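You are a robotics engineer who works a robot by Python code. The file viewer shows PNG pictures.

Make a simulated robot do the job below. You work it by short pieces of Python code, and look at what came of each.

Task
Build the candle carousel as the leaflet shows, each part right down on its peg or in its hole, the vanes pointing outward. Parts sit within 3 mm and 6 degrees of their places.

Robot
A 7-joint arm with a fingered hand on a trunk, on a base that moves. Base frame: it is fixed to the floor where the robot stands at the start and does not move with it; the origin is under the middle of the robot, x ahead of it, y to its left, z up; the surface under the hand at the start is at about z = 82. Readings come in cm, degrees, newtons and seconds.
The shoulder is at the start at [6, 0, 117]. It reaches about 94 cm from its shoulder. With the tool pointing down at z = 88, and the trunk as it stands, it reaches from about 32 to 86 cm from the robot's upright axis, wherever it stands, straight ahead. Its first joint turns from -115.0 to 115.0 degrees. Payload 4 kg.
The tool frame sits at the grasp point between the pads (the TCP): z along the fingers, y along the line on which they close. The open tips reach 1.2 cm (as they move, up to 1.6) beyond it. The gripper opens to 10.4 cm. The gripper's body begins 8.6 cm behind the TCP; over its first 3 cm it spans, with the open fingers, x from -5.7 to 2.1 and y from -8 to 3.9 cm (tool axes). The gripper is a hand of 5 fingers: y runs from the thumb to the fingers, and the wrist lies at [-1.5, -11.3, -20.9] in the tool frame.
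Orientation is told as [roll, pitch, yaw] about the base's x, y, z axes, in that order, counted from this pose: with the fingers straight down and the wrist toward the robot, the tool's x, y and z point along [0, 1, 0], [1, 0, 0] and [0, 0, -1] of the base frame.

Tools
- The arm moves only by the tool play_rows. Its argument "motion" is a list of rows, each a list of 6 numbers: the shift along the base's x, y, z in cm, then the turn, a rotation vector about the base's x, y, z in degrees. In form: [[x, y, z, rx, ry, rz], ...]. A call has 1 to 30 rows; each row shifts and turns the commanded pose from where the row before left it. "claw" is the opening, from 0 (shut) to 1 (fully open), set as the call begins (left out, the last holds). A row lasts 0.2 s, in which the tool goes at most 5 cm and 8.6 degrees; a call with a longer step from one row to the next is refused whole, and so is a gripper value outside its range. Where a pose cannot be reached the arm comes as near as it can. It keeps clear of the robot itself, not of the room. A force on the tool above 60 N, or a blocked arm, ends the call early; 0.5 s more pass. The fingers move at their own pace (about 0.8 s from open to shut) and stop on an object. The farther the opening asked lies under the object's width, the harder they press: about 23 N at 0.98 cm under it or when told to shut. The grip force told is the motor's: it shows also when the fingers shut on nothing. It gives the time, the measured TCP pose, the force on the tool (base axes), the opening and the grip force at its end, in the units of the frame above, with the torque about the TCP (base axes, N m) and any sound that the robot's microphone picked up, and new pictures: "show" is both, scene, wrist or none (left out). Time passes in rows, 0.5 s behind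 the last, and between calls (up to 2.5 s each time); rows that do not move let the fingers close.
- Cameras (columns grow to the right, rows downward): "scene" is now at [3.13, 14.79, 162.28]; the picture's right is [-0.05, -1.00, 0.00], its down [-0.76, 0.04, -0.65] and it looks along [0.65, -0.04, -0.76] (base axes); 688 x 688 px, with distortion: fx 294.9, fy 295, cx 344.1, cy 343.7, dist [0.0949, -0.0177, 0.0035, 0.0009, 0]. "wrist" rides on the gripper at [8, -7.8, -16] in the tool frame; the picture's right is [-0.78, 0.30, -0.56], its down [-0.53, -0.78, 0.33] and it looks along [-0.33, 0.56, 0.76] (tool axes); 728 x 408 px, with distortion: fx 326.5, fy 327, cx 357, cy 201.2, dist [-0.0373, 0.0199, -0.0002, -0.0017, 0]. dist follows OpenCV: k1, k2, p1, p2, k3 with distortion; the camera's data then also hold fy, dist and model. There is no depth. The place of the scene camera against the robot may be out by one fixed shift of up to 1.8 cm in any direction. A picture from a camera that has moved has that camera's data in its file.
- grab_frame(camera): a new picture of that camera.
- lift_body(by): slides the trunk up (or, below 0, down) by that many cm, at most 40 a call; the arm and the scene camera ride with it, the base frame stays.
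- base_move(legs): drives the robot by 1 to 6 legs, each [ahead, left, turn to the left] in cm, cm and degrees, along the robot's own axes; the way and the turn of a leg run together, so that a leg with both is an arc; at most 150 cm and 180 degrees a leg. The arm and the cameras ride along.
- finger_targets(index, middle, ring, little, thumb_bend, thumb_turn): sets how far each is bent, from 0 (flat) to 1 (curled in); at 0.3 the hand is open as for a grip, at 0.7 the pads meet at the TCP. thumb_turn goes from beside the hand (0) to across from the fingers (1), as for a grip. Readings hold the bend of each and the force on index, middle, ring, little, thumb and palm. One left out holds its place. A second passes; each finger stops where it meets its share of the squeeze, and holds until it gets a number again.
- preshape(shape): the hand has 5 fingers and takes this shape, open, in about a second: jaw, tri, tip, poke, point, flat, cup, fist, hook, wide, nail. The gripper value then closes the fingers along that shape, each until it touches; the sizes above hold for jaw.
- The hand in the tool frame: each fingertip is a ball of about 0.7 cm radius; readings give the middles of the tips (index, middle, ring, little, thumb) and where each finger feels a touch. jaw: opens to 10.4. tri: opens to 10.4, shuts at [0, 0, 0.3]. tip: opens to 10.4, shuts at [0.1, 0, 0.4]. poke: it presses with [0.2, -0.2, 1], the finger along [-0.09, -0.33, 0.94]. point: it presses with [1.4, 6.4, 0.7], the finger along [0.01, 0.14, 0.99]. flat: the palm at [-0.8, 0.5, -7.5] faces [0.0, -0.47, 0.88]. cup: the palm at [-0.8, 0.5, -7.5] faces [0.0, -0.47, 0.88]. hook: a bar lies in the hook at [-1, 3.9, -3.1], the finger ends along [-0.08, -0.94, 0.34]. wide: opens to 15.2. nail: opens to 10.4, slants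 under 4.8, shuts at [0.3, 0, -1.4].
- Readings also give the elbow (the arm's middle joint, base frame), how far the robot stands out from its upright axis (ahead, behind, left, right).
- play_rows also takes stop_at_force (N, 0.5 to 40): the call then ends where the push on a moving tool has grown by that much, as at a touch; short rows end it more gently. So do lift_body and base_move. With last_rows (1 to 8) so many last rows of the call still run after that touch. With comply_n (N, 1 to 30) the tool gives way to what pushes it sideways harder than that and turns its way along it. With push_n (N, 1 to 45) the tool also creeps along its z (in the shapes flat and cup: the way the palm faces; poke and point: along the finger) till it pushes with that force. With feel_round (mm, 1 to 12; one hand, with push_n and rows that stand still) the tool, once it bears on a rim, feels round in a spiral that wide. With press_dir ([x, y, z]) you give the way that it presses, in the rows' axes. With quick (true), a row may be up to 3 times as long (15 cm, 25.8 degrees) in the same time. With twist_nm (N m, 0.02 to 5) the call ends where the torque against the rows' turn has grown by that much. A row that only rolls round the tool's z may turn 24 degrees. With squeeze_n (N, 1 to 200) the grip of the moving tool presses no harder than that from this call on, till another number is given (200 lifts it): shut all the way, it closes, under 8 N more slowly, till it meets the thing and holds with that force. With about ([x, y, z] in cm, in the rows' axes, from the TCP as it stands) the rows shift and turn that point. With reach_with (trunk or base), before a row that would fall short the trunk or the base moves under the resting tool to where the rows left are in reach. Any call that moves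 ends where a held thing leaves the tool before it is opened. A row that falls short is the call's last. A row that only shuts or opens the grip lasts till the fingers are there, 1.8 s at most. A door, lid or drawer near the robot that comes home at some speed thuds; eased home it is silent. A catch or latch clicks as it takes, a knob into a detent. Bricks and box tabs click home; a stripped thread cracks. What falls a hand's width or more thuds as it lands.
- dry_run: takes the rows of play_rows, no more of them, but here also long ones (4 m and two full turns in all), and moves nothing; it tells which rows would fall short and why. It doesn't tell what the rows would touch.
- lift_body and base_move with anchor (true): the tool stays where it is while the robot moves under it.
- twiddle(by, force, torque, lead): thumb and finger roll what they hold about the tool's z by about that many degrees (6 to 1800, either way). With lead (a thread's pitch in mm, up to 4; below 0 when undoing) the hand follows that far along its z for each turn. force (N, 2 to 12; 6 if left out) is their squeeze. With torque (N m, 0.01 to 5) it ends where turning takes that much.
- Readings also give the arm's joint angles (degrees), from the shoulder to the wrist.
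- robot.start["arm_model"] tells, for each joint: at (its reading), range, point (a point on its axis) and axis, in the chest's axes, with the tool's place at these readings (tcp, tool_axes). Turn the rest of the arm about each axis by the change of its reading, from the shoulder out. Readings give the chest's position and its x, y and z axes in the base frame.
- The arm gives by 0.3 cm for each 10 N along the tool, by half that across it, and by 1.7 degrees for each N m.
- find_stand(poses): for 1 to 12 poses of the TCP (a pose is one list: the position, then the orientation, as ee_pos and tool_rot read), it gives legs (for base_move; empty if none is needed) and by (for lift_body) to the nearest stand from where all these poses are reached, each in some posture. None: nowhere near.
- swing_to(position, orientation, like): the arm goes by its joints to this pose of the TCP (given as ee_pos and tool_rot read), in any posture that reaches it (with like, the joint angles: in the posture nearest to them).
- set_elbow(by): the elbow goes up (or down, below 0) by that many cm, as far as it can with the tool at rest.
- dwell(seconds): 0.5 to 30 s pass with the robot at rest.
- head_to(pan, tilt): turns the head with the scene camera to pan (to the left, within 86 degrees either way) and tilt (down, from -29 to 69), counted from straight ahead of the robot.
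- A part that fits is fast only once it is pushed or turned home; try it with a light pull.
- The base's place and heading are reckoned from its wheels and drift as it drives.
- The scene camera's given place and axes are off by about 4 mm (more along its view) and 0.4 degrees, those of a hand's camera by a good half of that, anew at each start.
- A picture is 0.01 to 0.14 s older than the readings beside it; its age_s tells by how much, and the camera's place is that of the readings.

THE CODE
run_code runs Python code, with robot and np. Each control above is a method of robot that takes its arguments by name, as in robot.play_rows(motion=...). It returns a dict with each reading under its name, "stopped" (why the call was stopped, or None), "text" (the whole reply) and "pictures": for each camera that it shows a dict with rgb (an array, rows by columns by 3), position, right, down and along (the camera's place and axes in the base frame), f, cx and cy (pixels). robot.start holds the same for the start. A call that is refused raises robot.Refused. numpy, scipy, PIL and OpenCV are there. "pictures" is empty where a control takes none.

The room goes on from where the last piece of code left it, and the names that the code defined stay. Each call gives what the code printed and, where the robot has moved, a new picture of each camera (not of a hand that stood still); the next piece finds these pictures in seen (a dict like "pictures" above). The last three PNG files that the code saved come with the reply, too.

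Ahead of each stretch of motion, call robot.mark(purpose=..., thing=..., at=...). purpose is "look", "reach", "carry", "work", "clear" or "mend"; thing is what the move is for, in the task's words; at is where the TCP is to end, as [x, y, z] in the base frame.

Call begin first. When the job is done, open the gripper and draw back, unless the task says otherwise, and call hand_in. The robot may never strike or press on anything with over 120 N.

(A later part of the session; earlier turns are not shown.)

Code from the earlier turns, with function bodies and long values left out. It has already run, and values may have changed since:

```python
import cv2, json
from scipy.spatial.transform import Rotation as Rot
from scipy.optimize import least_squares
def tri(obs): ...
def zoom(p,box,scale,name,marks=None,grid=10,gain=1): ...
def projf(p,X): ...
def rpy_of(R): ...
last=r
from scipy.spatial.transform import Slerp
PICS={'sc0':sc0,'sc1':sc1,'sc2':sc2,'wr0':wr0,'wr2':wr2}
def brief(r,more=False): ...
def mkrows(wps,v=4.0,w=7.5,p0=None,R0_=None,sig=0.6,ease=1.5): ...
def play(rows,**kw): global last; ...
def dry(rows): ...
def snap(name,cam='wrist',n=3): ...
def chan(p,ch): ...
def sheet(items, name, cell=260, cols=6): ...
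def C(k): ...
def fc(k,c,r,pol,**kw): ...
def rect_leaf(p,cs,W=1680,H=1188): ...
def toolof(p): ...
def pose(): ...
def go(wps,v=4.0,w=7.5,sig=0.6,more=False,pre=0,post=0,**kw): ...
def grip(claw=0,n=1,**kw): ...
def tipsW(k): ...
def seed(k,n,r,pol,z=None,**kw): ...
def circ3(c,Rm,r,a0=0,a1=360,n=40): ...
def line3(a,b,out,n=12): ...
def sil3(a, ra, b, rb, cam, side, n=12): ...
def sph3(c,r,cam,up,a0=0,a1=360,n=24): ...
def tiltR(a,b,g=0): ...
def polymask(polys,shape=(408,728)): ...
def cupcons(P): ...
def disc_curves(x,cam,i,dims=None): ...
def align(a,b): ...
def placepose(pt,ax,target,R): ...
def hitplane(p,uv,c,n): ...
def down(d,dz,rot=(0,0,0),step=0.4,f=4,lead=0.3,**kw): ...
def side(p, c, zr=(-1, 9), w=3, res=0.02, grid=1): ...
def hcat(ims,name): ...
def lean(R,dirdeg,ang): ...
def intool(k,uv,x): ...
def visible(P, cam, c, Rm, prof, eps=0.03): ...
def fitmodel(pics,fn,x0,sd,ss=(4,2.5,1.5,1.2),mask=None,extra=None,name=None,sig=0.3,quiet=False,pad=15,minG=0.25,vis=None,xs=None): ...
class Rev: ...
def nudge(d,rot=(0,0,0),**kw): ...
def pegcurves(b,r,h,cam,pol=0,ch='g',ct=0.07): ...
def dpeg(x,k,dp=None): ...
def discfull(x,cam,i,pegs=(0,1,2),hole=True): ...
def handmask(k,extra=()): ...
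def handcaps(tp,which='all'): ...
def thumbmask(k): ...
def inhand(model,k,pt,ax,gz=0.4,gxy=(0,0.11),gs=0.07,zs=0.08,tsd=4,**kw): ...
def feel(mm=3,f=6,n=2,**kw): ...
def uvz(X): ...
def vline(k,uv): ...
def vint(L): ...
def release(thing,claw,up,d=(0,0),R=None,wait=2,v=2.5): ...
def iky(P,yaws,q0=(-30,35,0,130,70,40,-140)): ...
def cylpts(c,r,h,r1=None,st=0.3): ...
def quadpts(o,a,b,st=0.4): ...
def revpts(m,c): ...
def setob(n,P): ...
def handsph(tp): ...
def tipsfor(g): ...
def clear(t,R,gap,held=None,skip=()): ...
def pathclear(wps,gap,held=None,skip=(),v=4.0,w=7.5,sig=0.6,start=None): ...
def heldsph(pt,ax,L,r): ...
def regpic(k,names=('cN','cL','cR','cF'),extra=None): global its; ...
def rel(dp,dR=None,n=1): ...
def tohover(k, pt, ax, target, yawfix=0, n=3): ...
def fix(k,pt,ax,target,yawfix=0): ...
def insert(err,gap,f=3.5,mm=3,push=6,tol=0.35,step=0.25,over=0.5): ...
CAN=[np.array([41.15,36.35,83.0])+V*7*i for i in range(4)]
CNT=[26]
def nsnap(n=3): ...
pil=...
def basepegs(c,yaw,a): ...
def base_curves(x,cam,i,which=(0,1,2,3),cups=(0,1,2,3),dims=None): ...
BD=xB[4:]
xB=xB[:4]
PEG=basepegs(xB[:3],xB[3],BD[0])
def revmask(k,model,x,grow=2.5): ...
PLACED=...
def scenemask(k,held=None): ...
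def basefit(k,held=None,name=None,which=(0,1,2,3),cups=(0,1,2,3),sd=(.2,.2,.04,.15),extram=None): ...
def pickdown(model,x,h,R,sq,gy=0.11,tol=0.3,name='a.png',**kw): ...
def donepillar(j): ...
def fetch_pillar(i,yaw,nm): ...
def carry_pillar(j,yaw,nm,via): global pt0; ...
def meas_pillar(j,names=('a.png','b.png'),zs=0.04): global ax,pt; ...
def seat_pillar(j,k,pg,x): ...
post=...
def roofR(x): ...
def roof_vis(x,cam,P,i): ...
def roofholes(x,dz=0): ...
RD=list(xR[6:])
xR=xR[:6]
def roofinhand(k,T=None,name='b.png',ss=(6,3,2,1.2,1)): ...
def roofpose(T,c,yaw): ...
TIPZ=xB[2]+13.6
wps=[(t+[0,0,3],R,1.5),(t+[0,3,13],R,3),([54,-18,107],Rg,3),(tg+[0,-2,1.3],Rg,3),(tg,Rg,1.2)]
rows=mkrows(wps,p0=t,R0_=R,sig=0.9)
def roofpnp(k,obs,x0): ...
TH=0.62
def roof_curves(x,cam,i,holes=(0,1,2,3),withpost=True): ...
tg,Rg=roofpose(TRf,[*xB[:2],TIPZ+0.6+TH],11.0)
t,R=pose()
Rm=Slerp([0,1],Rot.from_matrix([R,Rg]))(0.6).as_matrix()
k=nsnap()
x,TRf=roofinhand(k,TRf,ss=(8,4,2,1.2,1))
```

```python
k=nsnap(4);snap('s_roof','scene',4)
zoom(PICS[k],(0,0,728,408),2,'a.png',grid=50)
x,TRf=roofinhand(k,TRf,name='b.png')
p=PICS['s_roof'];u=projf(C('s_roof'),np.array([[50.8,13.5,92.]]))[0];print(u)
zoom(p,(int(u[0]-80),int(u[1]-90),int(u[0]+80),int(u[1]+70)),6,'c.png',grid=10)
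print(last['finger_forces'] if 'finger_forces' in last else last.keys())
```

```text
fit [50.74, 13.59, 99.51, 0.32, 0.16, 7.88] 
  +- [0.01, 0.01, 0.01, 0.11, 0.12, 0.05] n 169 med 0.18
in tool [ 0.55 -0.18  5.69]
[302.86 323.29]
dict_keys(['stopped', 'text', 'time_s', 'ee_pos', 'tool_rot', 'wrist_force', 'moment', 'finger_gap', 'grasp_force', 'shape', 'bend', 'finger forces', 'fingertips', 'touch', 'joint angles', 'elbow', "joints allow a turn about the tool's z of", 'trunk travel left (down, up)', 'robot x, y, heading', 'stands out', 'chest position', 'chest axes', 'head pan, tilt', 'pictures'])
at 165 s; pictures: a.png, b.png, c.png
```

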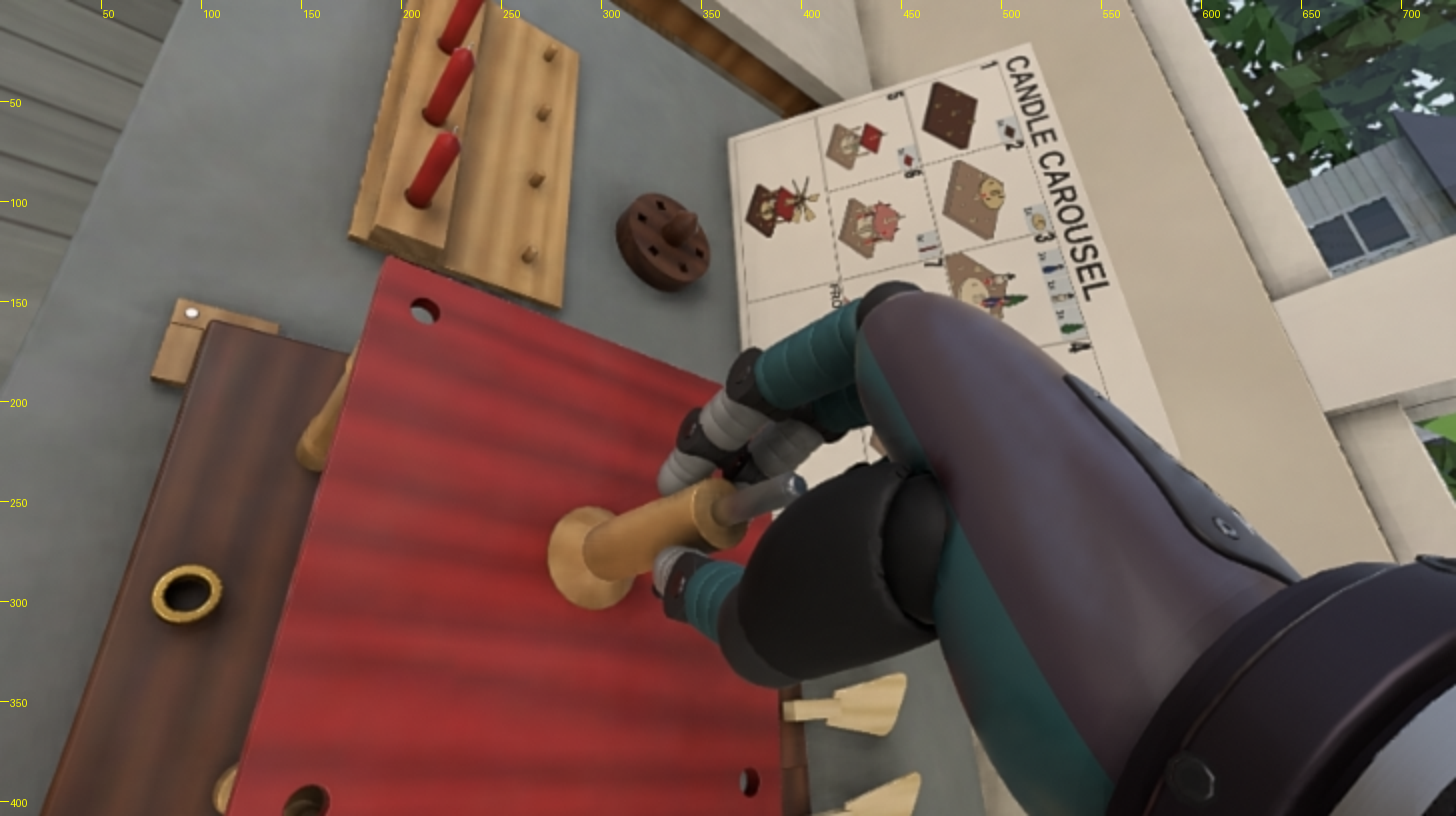

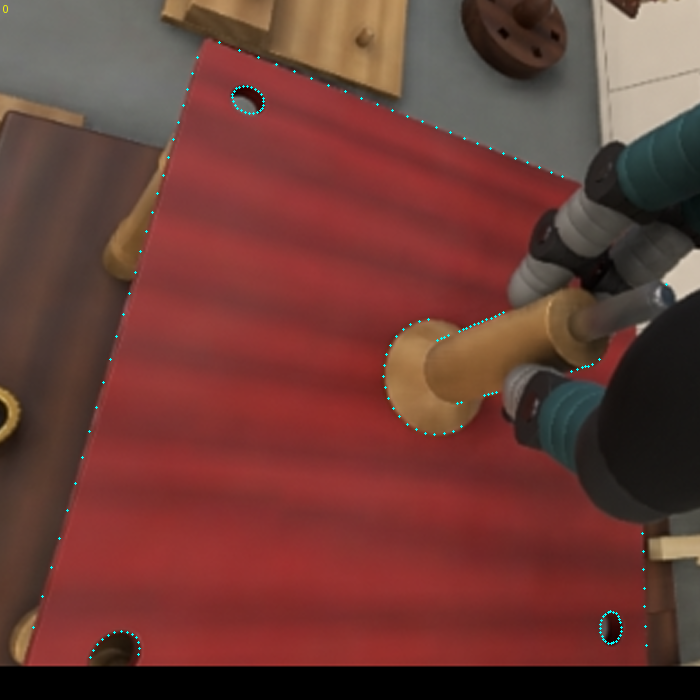

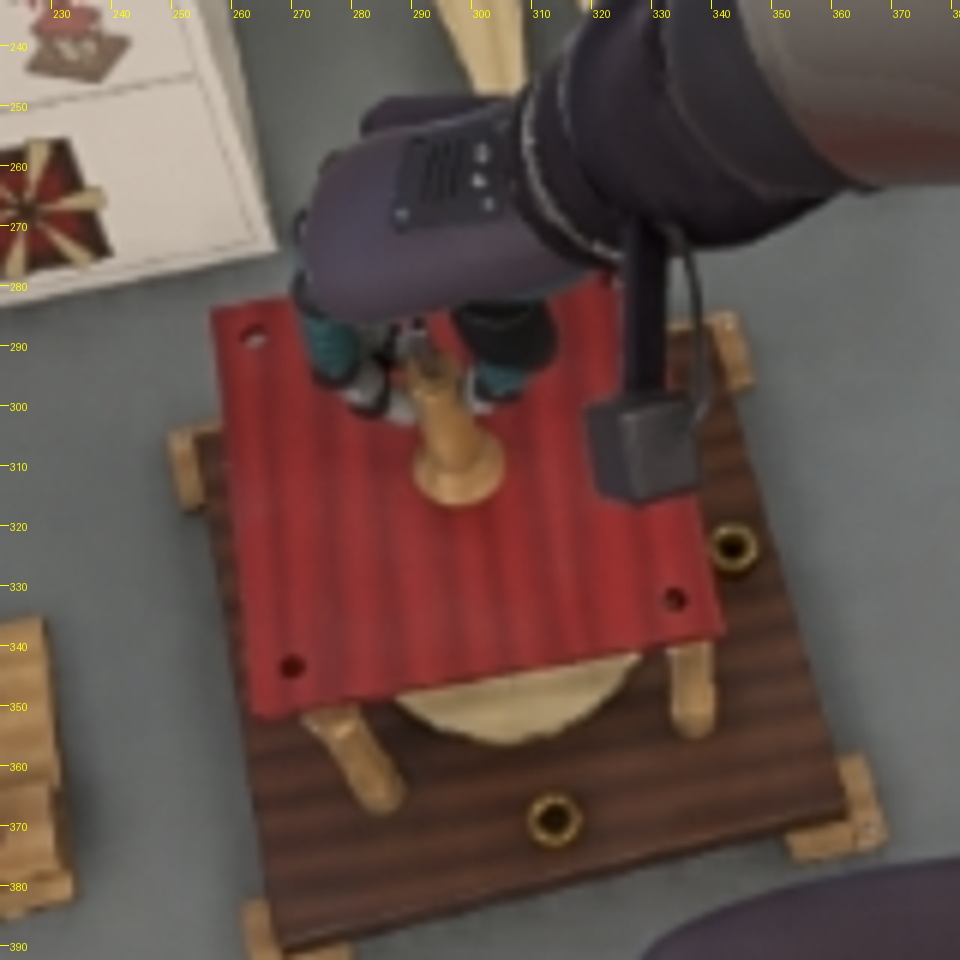

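```python
def roofmask(k,x,grow=0.25):
    p=C(k);s=RD[0]+grow;Rm=roofR(x)
    P=np.array([x[:3]+Rm@[a*s,b*s,dz] for a in(-1,1) for b in(-1,1) for dz in (0,-TH)])
    pts=[]
    for i in range(8):
        for j in range(i):
            pts+=[P[i]+(P[j]-P[i])*t for t in np.linspace(0,1,12)]
    pts=np.array(pts);dep=(pts-p['position'])@p['along'];uv=projf(p,pts[dep>2]);uv=np.clip(uv,-2000,3000)
    return polymask([cv2.convexHull(np.int32(uv)).reshape(-1,2)])
print(pil.parts if hasattr(pil,'parts') else pil.__dict__)
print([ (np.round(xx,2).tolist()) for m,xx in PLACED])
rm=roofmask(k,x)
xb=fitmodel([C(k)],lambda y,c,i:base_curves(y,c,i,(),(2,)),xB,(.2,.2,.04,.15),mask=[rm],ss=(3,2,1.2,1),name='a.png')
print(xb-xB)
for j in (1,2):
    xp=np.r_[PEG[j][:2],84.65,0,0]
    print(j,PEG[j])
H=roofholes(x)
print([np.round(h,2).tolist() for h in H])
p=C(k)
mk=[]
for j in range(4):
    c=np.r_[PEG[j][:2],98.25]
    mk+=list(projf(p,circ3(c,np.eye(3),0.39,n=16)[0]))
    c=np.r_[PEG[j][:2],84.65]
    mk+=list(projf(p,circ3(c,np.eye(3),0.95,n=16)[0]))
zoom(PICS[k],(90,340,210,408),8,'b.png',marks=mk,gain=1.5)
zoom(PICS[k],(130,130,240,250),8,'c.png',marks=mk,gain=1.5)
```

```text
<function <lambda> at 0x7fe6c33e6520>
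[[50.8, 13.45, 85.55, 0.0, 0.0], [49.4, 9.27, 86.1, 0.0, 0.0], [47.95, 16.75, 86.1, 0.0, 0.0], [55.1, 14.2, 86.1, 0.0, 0.0], [45.1, 5.02, 84.65, 0.0, 0.0], [59.26, 7.77, 84.65, 0.0, 0.0], [56.51, 21.93, 84.65, 0.0, 0.0], [42.35, 19.18, 84.65, 0.0, 0.0]]
fit [50.73, 13.44, 84.65, 10.99] 
  +- [0.01, 0.03, 0.04, 0.15] n 46 med 0.19
[-0.08 -0.03 -0.    0.  ]
1 [42.35 19.18 84.65]
2 [45.1   5.02 84.65]
[[56.89, 21.71, 99.54], [42.62, 19.73, 99.57], [44.59, 5.47, 99.49], [58.86, 7.44, 99.46]]
at 165 s; pictures: a.png, b.png, c.png
```

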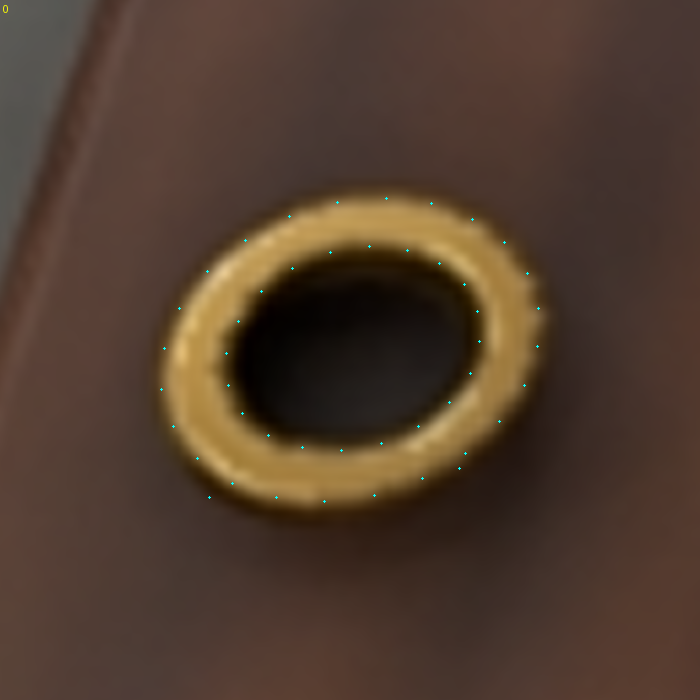

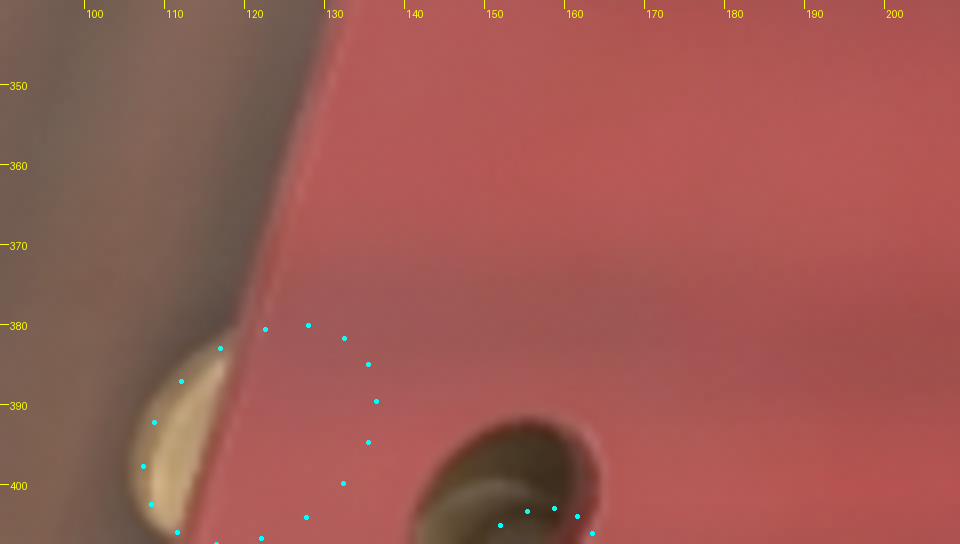

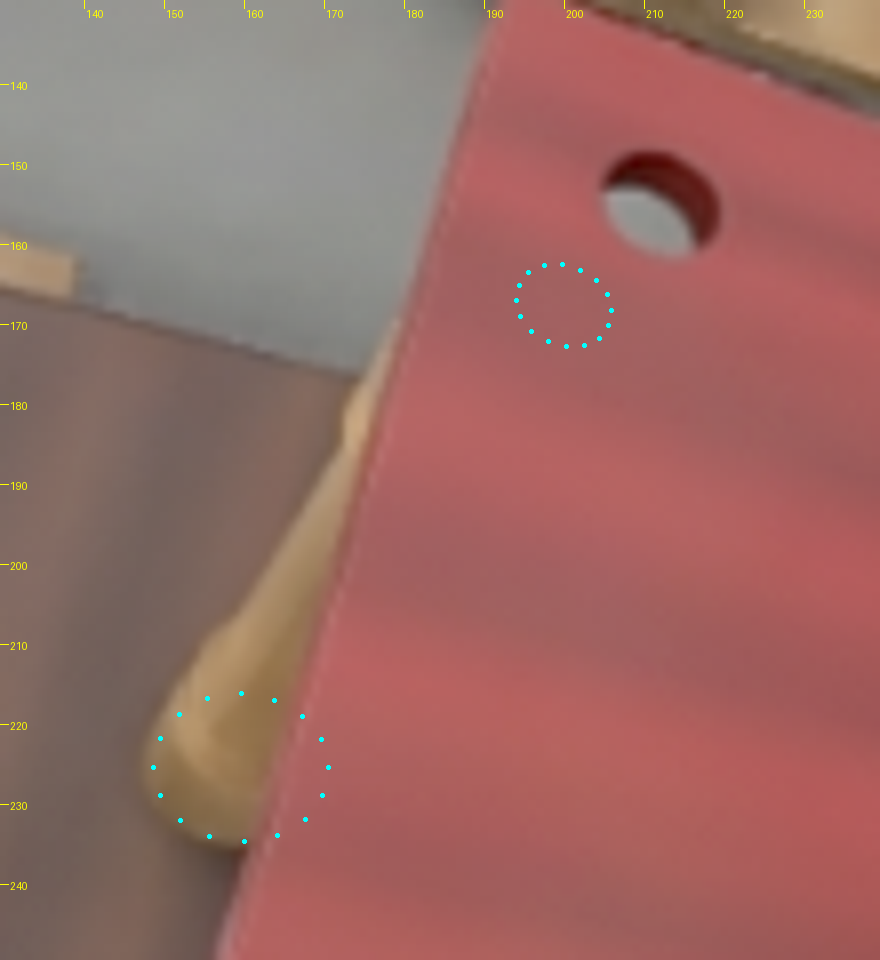

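```python
def roofcheck(name='a.png'):
    global k,x,TRf,xb
    k=nsnap(3);x,TRf=roofinhand(k,TRf,name='b.png')
    xb=fitmodel([C(k)],lambda y,c,i:base_curves(y,c,i,(),(2,)),xB,(.2,.2,.04,.15),mask=[roofmask(k,x)],ss=(3,2,1.2,1),name=None)
    zoom(PICS[k],(0,100,420,408),3,name,grid=50)
    print('err xy',xb[:2]-x[:2],'yaw',11-x[5],'tilt',x[3:5],'gap',x[2]-TH-TIPZ, 'fingers',last['finger forces'])
t,R=pose()
robot.mark(purpose="carry",thing="roof",at=[50.85,13.2,103.0])
r=play([[0,-0.075,-0.08,-0.1,-0.1,1.55]]*2);brief(r,True)
roofcheck()
```

```text
time_s 166.1 | stopped None | ee_pos [50.75, 13.26, 104.96] | tool_rot [-4.3, -3.9, 81.6] | wrist_force [0.0, 0.6, -1.1] | moment [0.02, 0.01, -0.02] | finger_gap 1.03 | grasp_force 22.1 | finger forces [18.1, 17.1, 0.0, 0.0, 19.5, 0.0] | joint angles [-17.0, 8.6, 5.7, 131.0, 69.1, 33.7, -118.1]
tips [[0.91, 1.25, 0.42], [-0.95, 0.92, 0.3], [-2.48, -0.41, -6.66], [-3.71, -0.58, -7.1], [-0.09, -1.3, 0.23]]
   > touch: [[0.76, 0.92, 0.43], [-0.67, 0.6, 0.56], -, -, [-0.07, -0.74, 0.2]]
   > joints allow a turn about the tool's z of: [30.0, -190.0]
fit [50.72, 13.36, 99.16, 0.22, -0.26, 10.53] 
  +- [0.01, 0.01, 0.01, 0.11, 0.11, 0.05] n 170 med 0.18
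in tool [ 0.55 -0.18  5.69]
fit [50.82, 13.43, 84.64, 10.99] 
  +- [0.01, 0.03, 0.04, 0.15] n 47 med 0.22
err xy [0.1  0.07] yaw 0.46667164748266643 tilt [ 0.22 -0.26] gap 0.2868834269606708 fingers [18.1, 17.1, 0.0, 0.0, 19.5, 0.0]
at 166 s; pictures: scene, wrist, b.png, a.png
```

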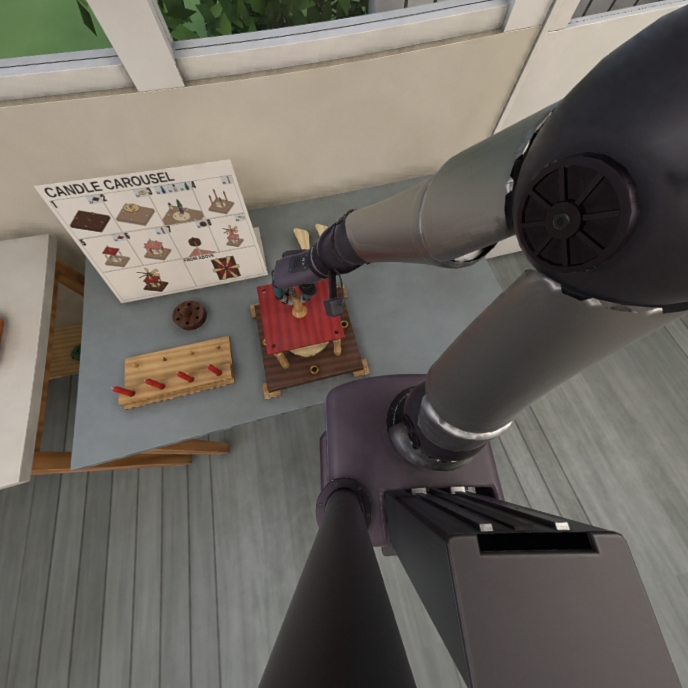

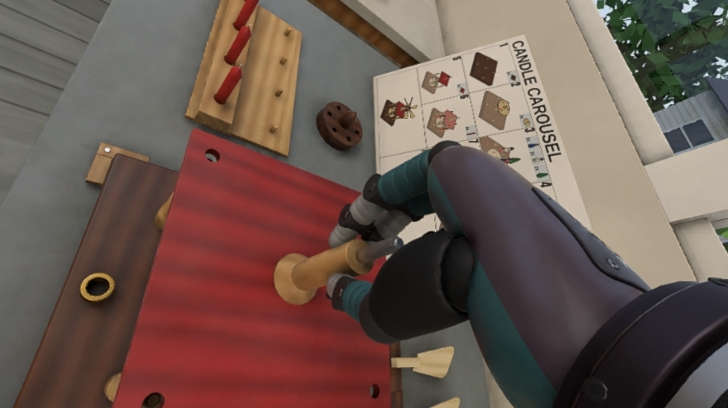

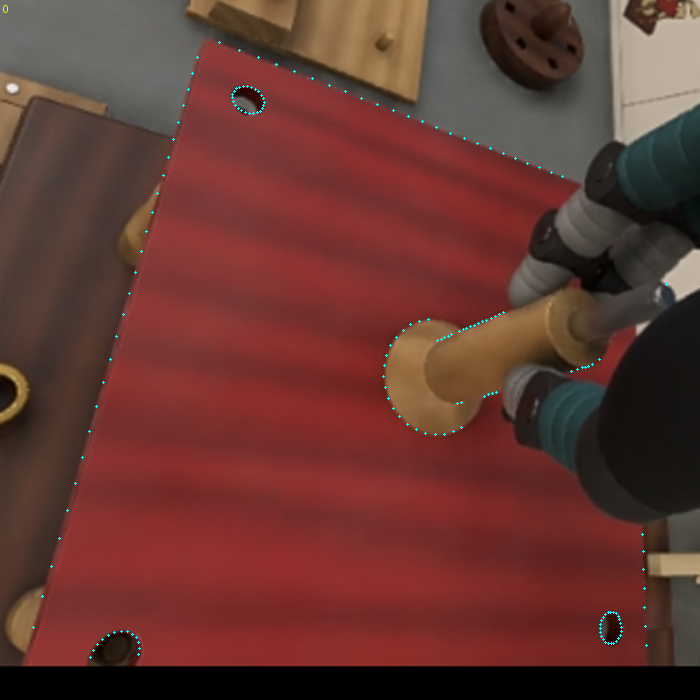

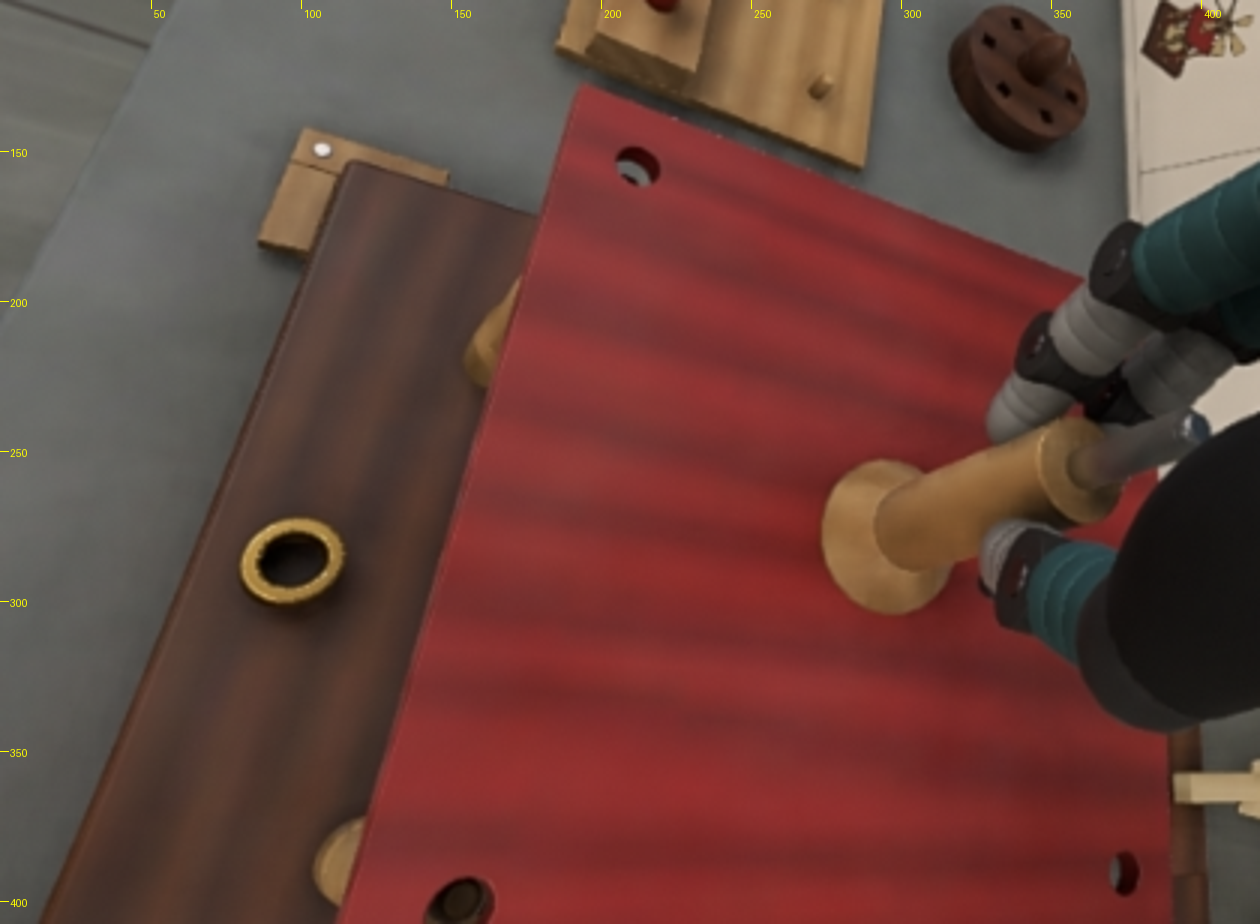

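```python
p=C(k);mk=[]
for j,b in enumerate(basepegs(xb[:3],11,BD[0])):
    mk+=list(projf(p,circ3(np.r_[b[:2],98.25],np.eye(3),0.33,n=16)[0]))
zoom(PICS[k],(130,380,180,408),20,'b.png',marks=mk,gain=2.2)
zoom(PICS[k],(190,135,240,175),20,'c.png',marks=mk,gain=1.5)
print(np.round(np.array(basepegs(xb[:3],11,BD[0]))-np.array(roofholes(x)),2))
```

```text
[[  0.04   0.13 -14.57]
 [  0.04   0.01 -14.5 ]
 [  0.16   0.01 -14.45]
 [  0.16   0.13 -14.53]]
at 166 s; pictures: b.png, c.png
```

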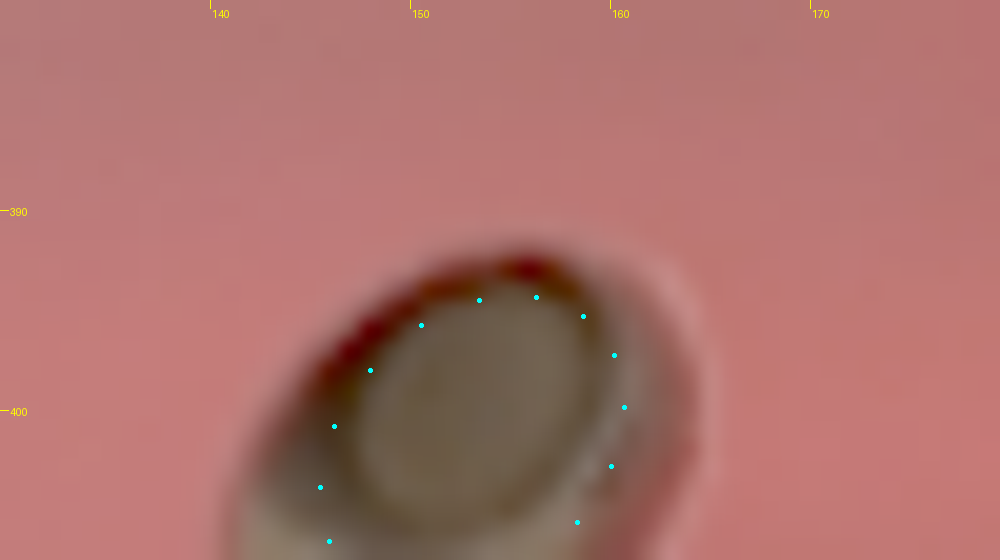

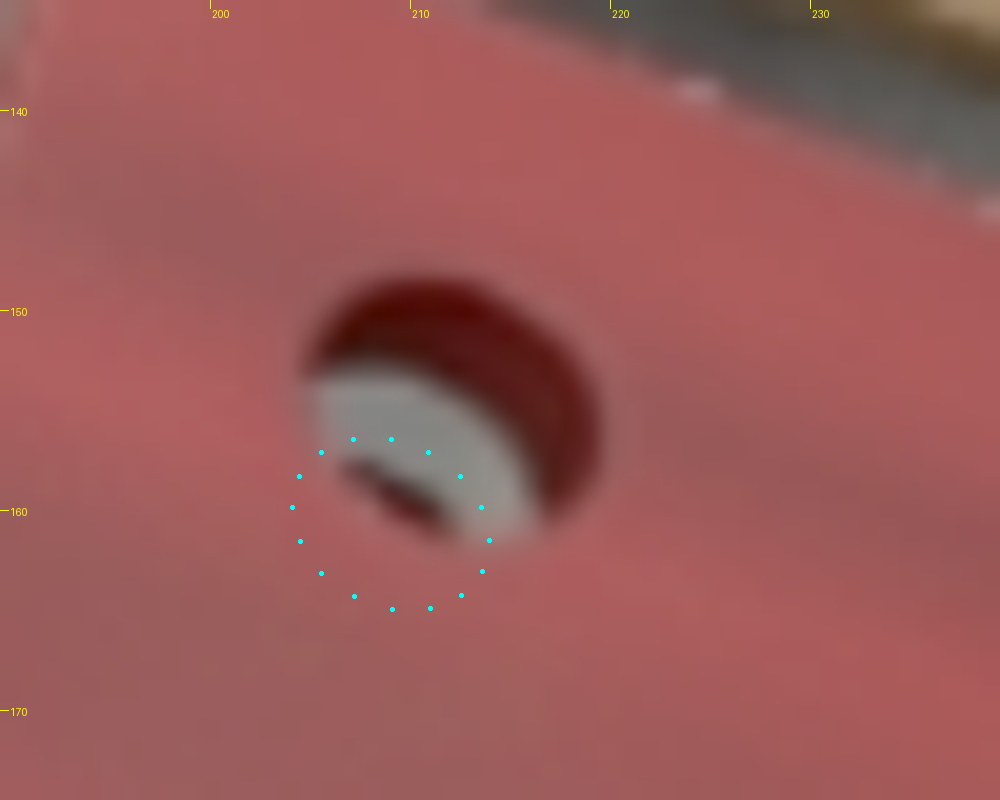

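```python
t0,_=pose()
r=down((0.1,0.06),1.89+0.45,rot=(0,0.2,0.45),step=0.25,lead=0.03,f=5)
t,_=pose();print('left',1.89-(t0[2]-t[2]))
roofcheck()
```

```text
time_s 169.0 | stopped stopped in row 11: the force on the tool changed by as much as was asked; the commanded pose now lies on the row's line, as far along as the tool got | ee_pos [50.93, 13.13, 103.17] | tool_rot [-3.8, -3.7, 82.1] | wrist_force [0.5, 0.3, 1.0] | moment [-0.03, -0.01, 0.0] | finger_gap 1.09 | grasp_force 22.0 | finger forces [21.7, 20.4, 0.1, 0.0, 20.8, 0.1] | joint angles [-16.2, 12.3, 6.4, 130.9, 73.0, 32.8, -123.7]
tips [[0.85, 1.28, 0.36], [-0.95, 0.92, 0.3], [-2.48, -0.41, -6.66], [-3.71, -0.58, -7.1], [-0.09, -1.3, 0.23]]
   > touch: [[0.49, 1.01, 0.41], [-0.6, 0.72, 0.57], -, -, [0.01, -0.73, 0.2]]
   > joints allow a turn about the tool's z of: [30.0, -190.0]
   > stopped in row 11: the force on the tool changed by as much as was asked; the commanded pose now lies on the row's line, as far along as the tool got
   true [ 51.05  13.29 103.04] [-3.94 -3.77 82.17] moved [ 0.26  0.15 -1.82]
left 0.06839431985315447
fit [50.97, 13.47, 97.32, -0.19, -0.01, 10.68] 
  +- [0.01, 0.01, 0.02, 0.14, 0.15, 0.07] n 149 med 0.15
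in tool [ 0.5  -0.21  5.7 ]
fit [50.92, 13.49, 84.64, 10.99] 
  +- [0.01, 0.03, 0.04, 0.15] n 48 med 0.19
err xy [-0.05  0.02] yaw 0.3209689896041823 tilt [-0.19 -0.01] gap -1.551358652558136 fingers [21.7, 20.4, 0.1, 0.0, 20.8, 0.1]
at 169 s; pictures: scene, wrist, b.png, a.png
```

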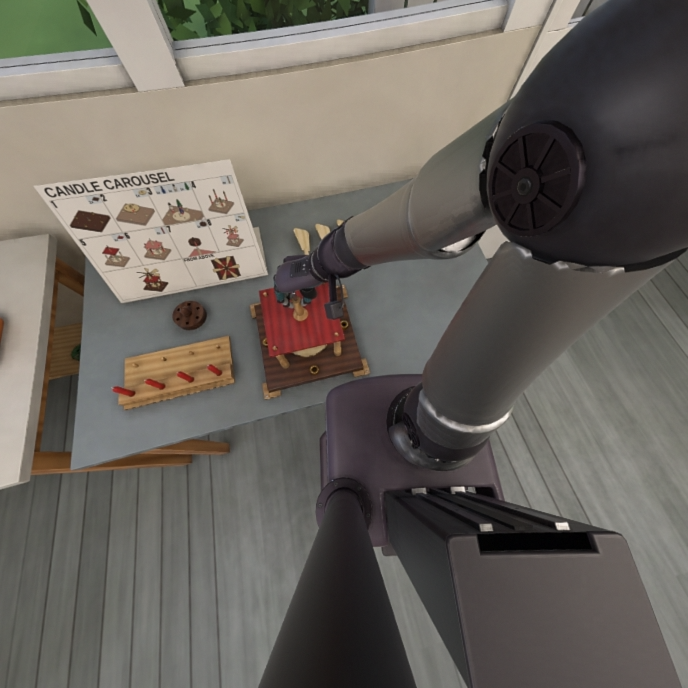

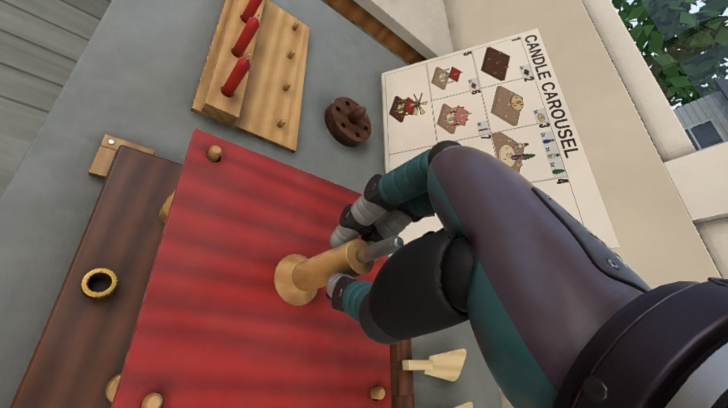

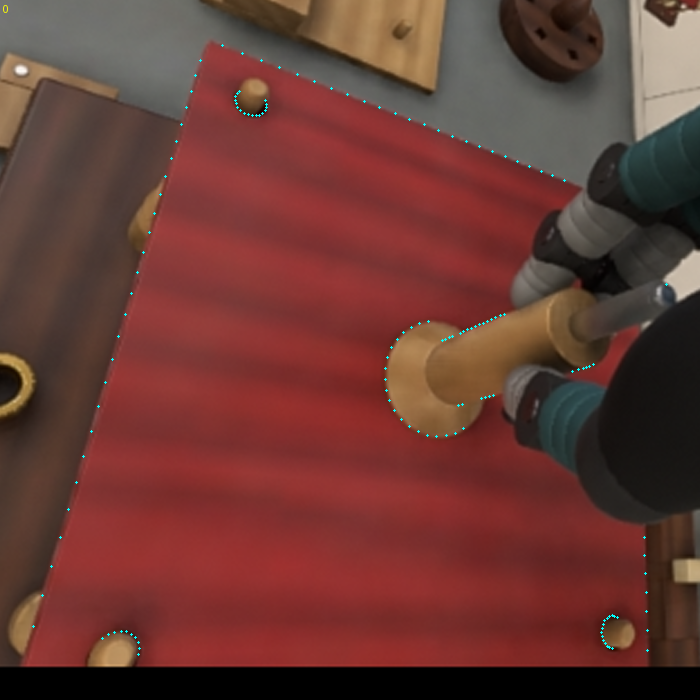

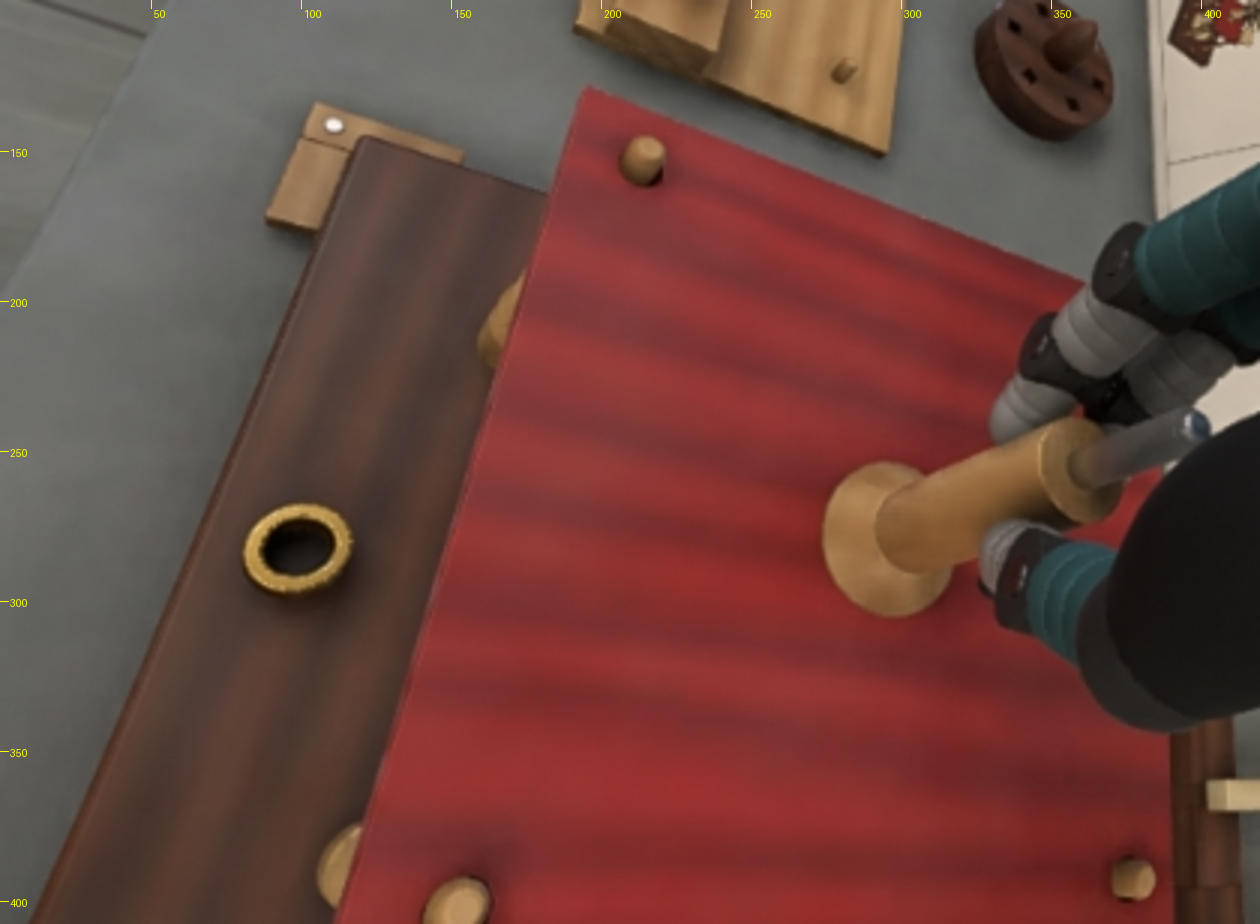

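```python
xRoof=np.r_[xB[:2]+(x[:2]-xb[:2]),97.29,0,0,10.75]
ks=['w22','w26','w27','w33','w34','w39','w40','w45','w46','w51','w52','w65']
W=[]
for kk in ks:
    p=C(kk)
    for i in range(4):
        c=np.r_[CAN[i][:2],88];u=projf(p,c)[0];dep=(c-p['position'])@p['along']
        if dep>3 and 20<u[0]<700 and 10<u[1]<400: W.append((kk,i,np.round(u).tolist(),round(dep,1)))
for w in W: print(w)
```

```text
('w22', 0, [361.0, 80.0], np.float64(33.1))
('w22', 1, [378.0, 44.0], np.float64(36.9))
('w22', 2, [392.0, 15.0], np.float64(40.7))
('w26', 0, [398.0, 356.0], np.float64(22.6))
('w26', 1, [427.0, 274.0], np.float64(26.8))
('w26', 2, [448.0, 214.0], np.float64(31.0))
('w26', 3, [464.0, 168.0], np.float64(35.2))
('w27', 0, [471.0, 368.0], np.float64(17.4))
('w27', 1, [493.0, 265.0], np.float64(21.6))
('w27', 2, [507.0, 195.0], np.float64(25.8))
('w27', 3, [517.0, 144.0], np.float64(30.1))
('w33', 0, [243.0, 199.0], np.float64(27.5))
('w33', 1, [311.0, 183.0], np.float64(32.0))
('w33', 2, [363.0, 172.0], np.float64(36.5))
('w33', 3, [403.0, 163.0], np.float64(40.9))
('w34', 0, [275.0, 168.0], np.float64(22.9))
('w34', 1, [351.0, 156.0], np.float64(27.4))
('w34', 2, [405.0, 147.0], np.float64(31.8))
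('w34', 3, [445.0, 141.0], np.float64(36.3))
('w39', 0, [143.0, 228.0], np.float64(23.1))
('w39', 1, [237.0, 202.0], np.float64(27.6))
('w39', 2, [305.0, 183.0], np.float64(32.1))
('w39', 3, [356.0, 169.0], np.float64(36.6))
('w40', 0, [158.0, 185.0], np.float64(17.8))
('w40', 1, [270.0, 161.0], np.float64(22.3))
('w40', 2, [346.0, 145.0], np.float64(26.8))
('w40', 3, [400.0, 134.0], np.float64(31.4))
('w45', 1, [141.0, 239.0], np.float64(22.7))
('w45', 2, [232.0, 205.0], np.float64(27.3))
('w45', 3, [299.0, 180.0], np.float64(31.8))
('w46', 1, [143.0, 204.0], np.float64(17.3))
('w46', 2, [257.0, 167.0], np.float64(21.9))
('w46', 3, [332.0, 143.0], np.float64(26.4))
('w51', 2, [116.0, 282.0], np.float64(20.7))
('w51', 3, [203.0, 216.0], np.float64(25.2))
('w52', 2, [125.0, 257.0], np.float64(16.0))
('w52', 3, [231.0, 180.0], np.float64(20.4))
('w65', 0, [235.0, 74.0], np.float64(37.3))
('w65', 1, [245.0, 34.0], np.float64(40.4))
at 169 s; pictures: none, as the robot has not moved
```

```python
sel=[('w27',0),('w40',0),('w46',1),('w52',2),('w52',3),('w34',0)]
W=[]
for kk,i in sel:
    p=C(kk);c=np.r_[CAN[i][:2],88];u=projf(p,c)[0]
    W.append((p,u,70,projf(p,np.array([np.r_[CAN[i][:2],z] for z in (85,90.7,91.5)])),kk+' '+str(i)))
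sheet(W,'a.png',cell=480,cols=3)
```

```text
at 169 s; pictures: a.png
```

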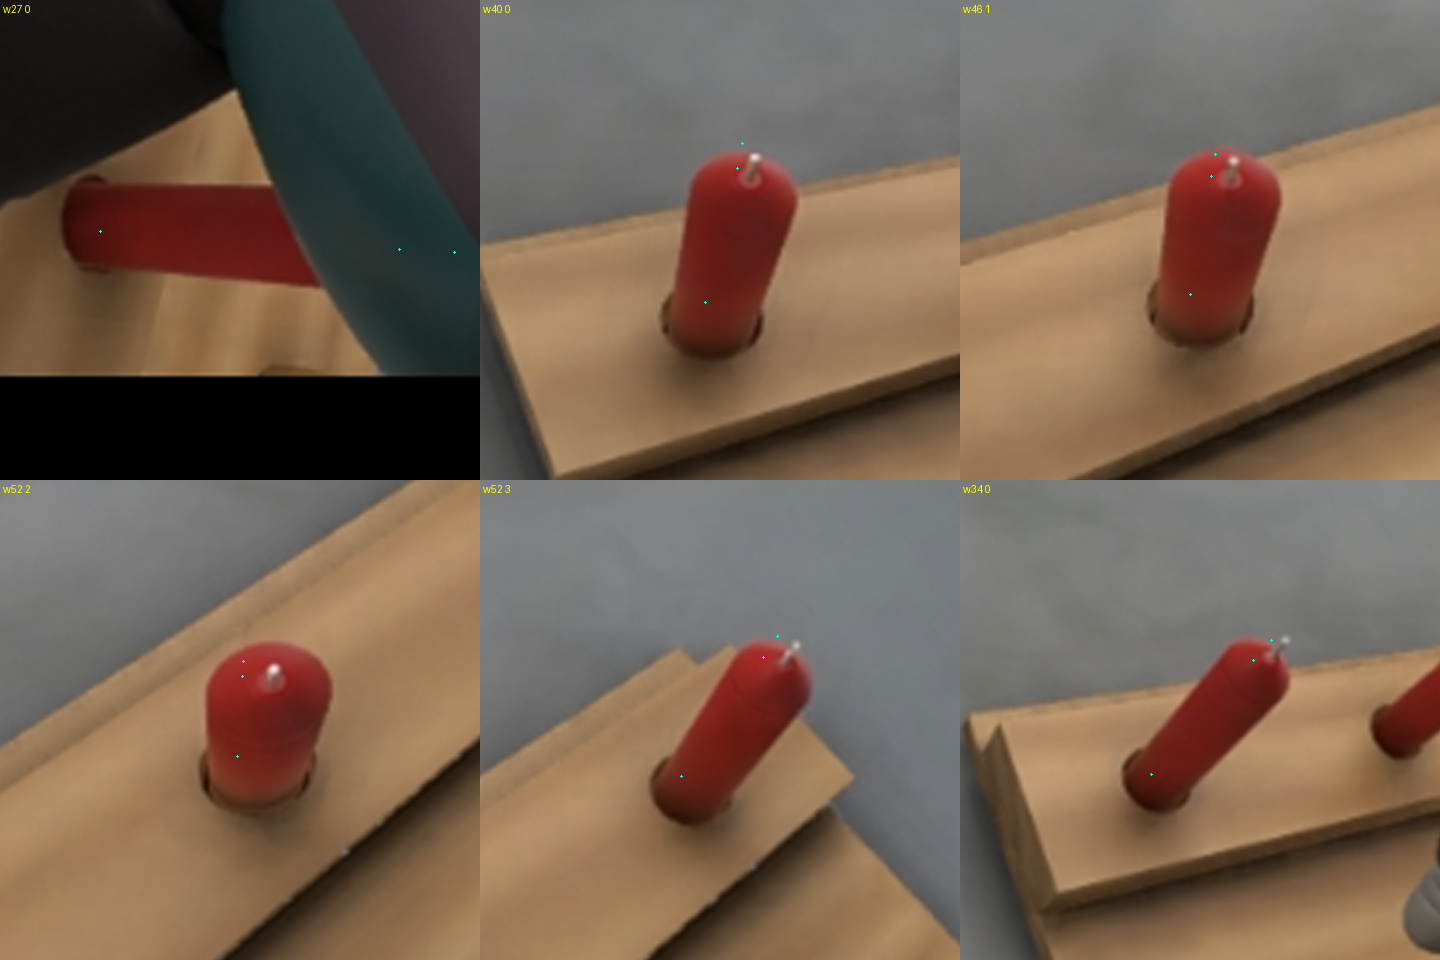

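```python
def wick(kk,i):
    p=C(kk);u=projf(p,np.r_[CAN[i][0]+0.25,CAN[i][1],91.3])[0];G=p['rgb'][...,2].astype(float)
    return u
ks0=['w22','w33','w34','w39','w40','w65']
W=[]
for i,kks in enumerate([['w22','w26','w33','w34','w39','w40'],['w22','w33','w34','w39','w40','w46'],['w34','w39','w40','w45','w46','w52'],['w39','w40','w45','w46','w51','w52']]):
    for kk in kks:
        p=C(kk);u=wick(kk,i);W.append((p,np.round(u),12,u,kk+' %d %s'%(i,np.round(u))))
sheet(W,'a.png',cell=240,cols=6)
```

```text
at 169 s; pictures: a.png
```

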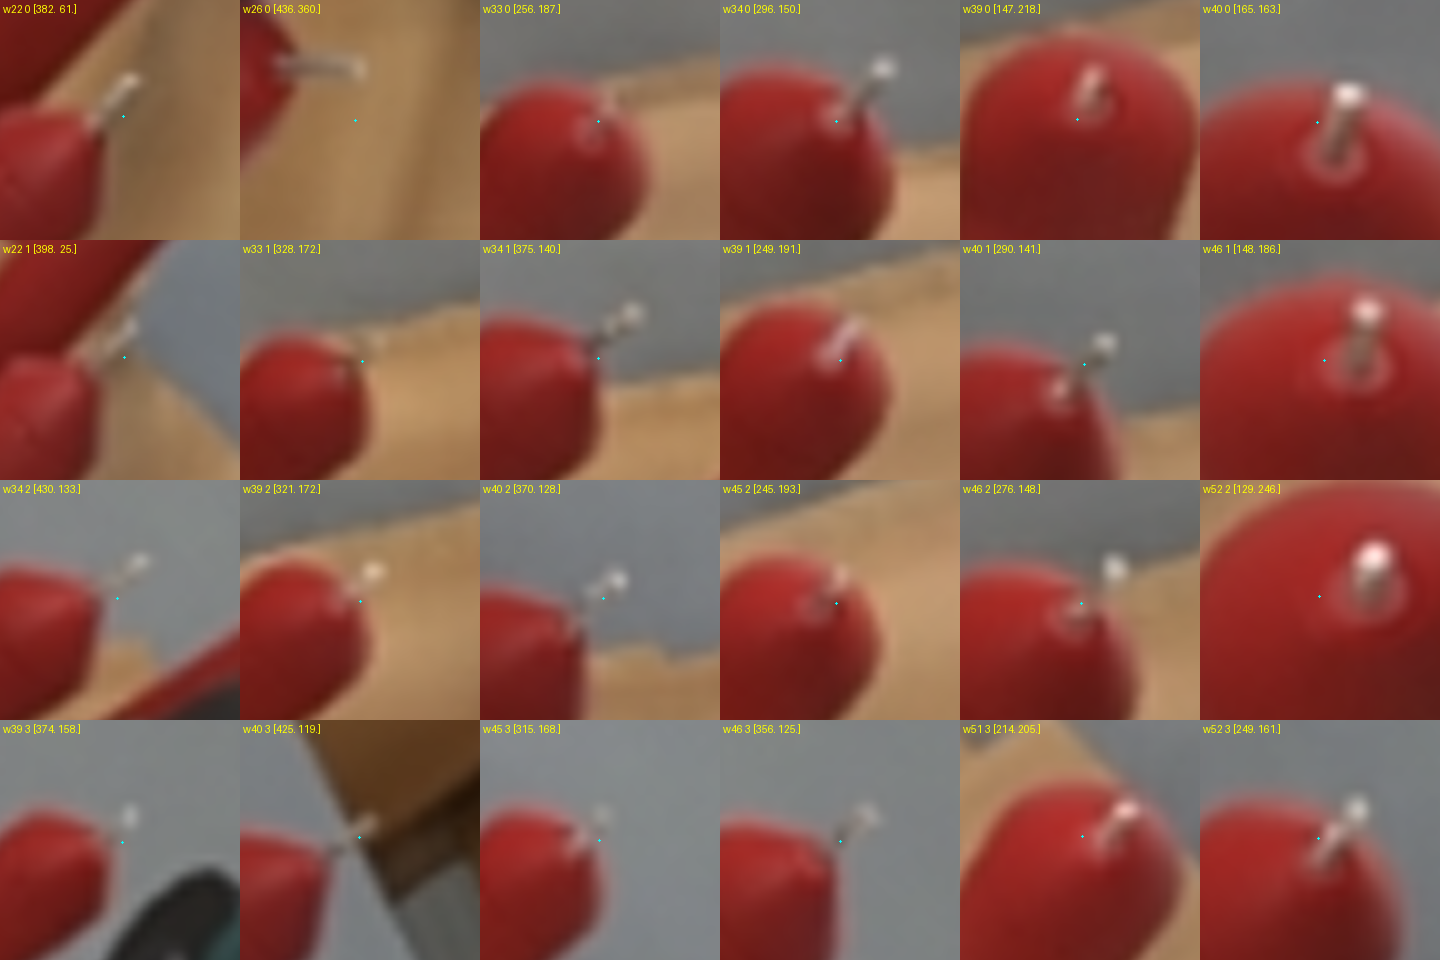

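```python
raw={0:[('w22',130,80),('w26',358-240,68),('w34',883-720,68),('w39',1093-960,75),('w40',1349-1200,93)],
1:[('w22',130,325-240),('w34',632-480,313-240),('w39',852-720,327-240),('w40',1104-960,343-240),('w46',1367-1200,310-240)],
2:[('w34',140,562-480),('w39',373-240,571-480),('w40',617-480,579-480),('w46',1115-960,569-480),('w52',1374-1200,555-480)],
3:[('w39',130,816-720),('w45',603-480,816-720),('w46',868-720,816-720),('w51',1125-960,810-720),('w52',1357-1200,808-720)]}
WK={}
for i,o in raw.items():
    obs=[(C(kk),np.round(wick(kk,i))+(np.array([a,b])-120)/10) for kk,a,b in o]
    X,res=tri(obs);WK[i]=X;print(i,X,CAN[i],res)
candle=Rev(lambda d:[('f',2.6,d[0],d[1],d[0],0,0),('f',d[1],d[0],d[2],d[3],0,0)],[0.66,7.1,8.1,0.17],pol=-1,ch='rg')
XC={}
for i,kks in enumerate([['w22','w26','w33','w34','w39','w40'],['w22','w33','w34','w39','w40','w46'],['w34','w39','w40','w45','w46','w52'],['w39','w40','w45','w46','w51','w52']]):
    XC[i]=candle.fit([C(kk) for kk in kks],np.r_[WK[i][:2],82.78,0,0],[.3,.3,.001,2,2],dsd=[.05,.3,.3,.05],mask=[handmask(kk) for kk in kks],name='a.png' if i==0 else 'b.png')
    print(candle.d)
```

```text
0 [41.19 36.52 91.48] [41.15 36.35 83.  ] [array([-0.3,  0. ]), array([1. , 0.7]), array([-1.7,  1.2]), array([1.3, 0.3]), array([ 0.7, -2.7])]
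1 [39.9  43.35 91.51] [39.81 43.22 83.  ] [array([0.1, 0.1]), array([-0.9,  1.4]), array([0.9, 0.3]), array([ 0.8, -1.9]), array([-1.6, -0.4])]
2 [38.57 50.26 91.45] [38.48 50.09 83.  ] [array([-0.4,  1.4]), array([0.7, 0.8]), array([ 0.9, -0.8]), array([-0.7, -0.2]), array([-3.2, -1.8])]
3 [37.25 57.19 91.36] [37.14 56.96 83.  ] [array([0.9, 1.2]), array([1.5, 0.4]), array([-0.6,  0.3]), array([-2.3, -0.8]), array([-1.6, -1.1])]
fit [41.31, 36.44, 82.78, -0.85, -1.1, 0.66, 7.16, 8.04, 0.17] 
  +- [0.03, 0.02, 0.0, 0.22, 0.28, 0.0, 0.06, 0.1, 0.05] n 249 med 0.23
[0.66 7.16 8.04 0.17]
fit [39.89, 43.38, 82.78, -0.36, -0.35, 0.67, 7.24, 7.99, 0.17] 
  +- [0.03, 0.03, 0.0, 0.29, 0.35, 0.0, 0.04, 0.09, 0.05] n 282 med 0.28
[0.67 7.24 7.99 0.17]
fit [38.49, 50.37, 82.78, -1.18, -1.17, 0.68, 7.07, 7.53, 0.16] 
  +- [0.05, 0.05, 0.0, 0.53, 0.52, 0.01, 0.04, 0.07, 0.05] n 247 med 0.34
[0.68 7.07 7.53 0.16]
fit [37.1, 57.22, 82.78, -0.3, 0.72, 0.68, 6.97, 7.43, 0.16] 
  +- [0.09, 0.18, 0.0, 1.43, 0.73, 0.01, 0.13, 0.14, 0.05] n 187 med 0.35
[0.68 6.97 7.43 0.16]
at 169 s; pictures: a.png, b.png
```

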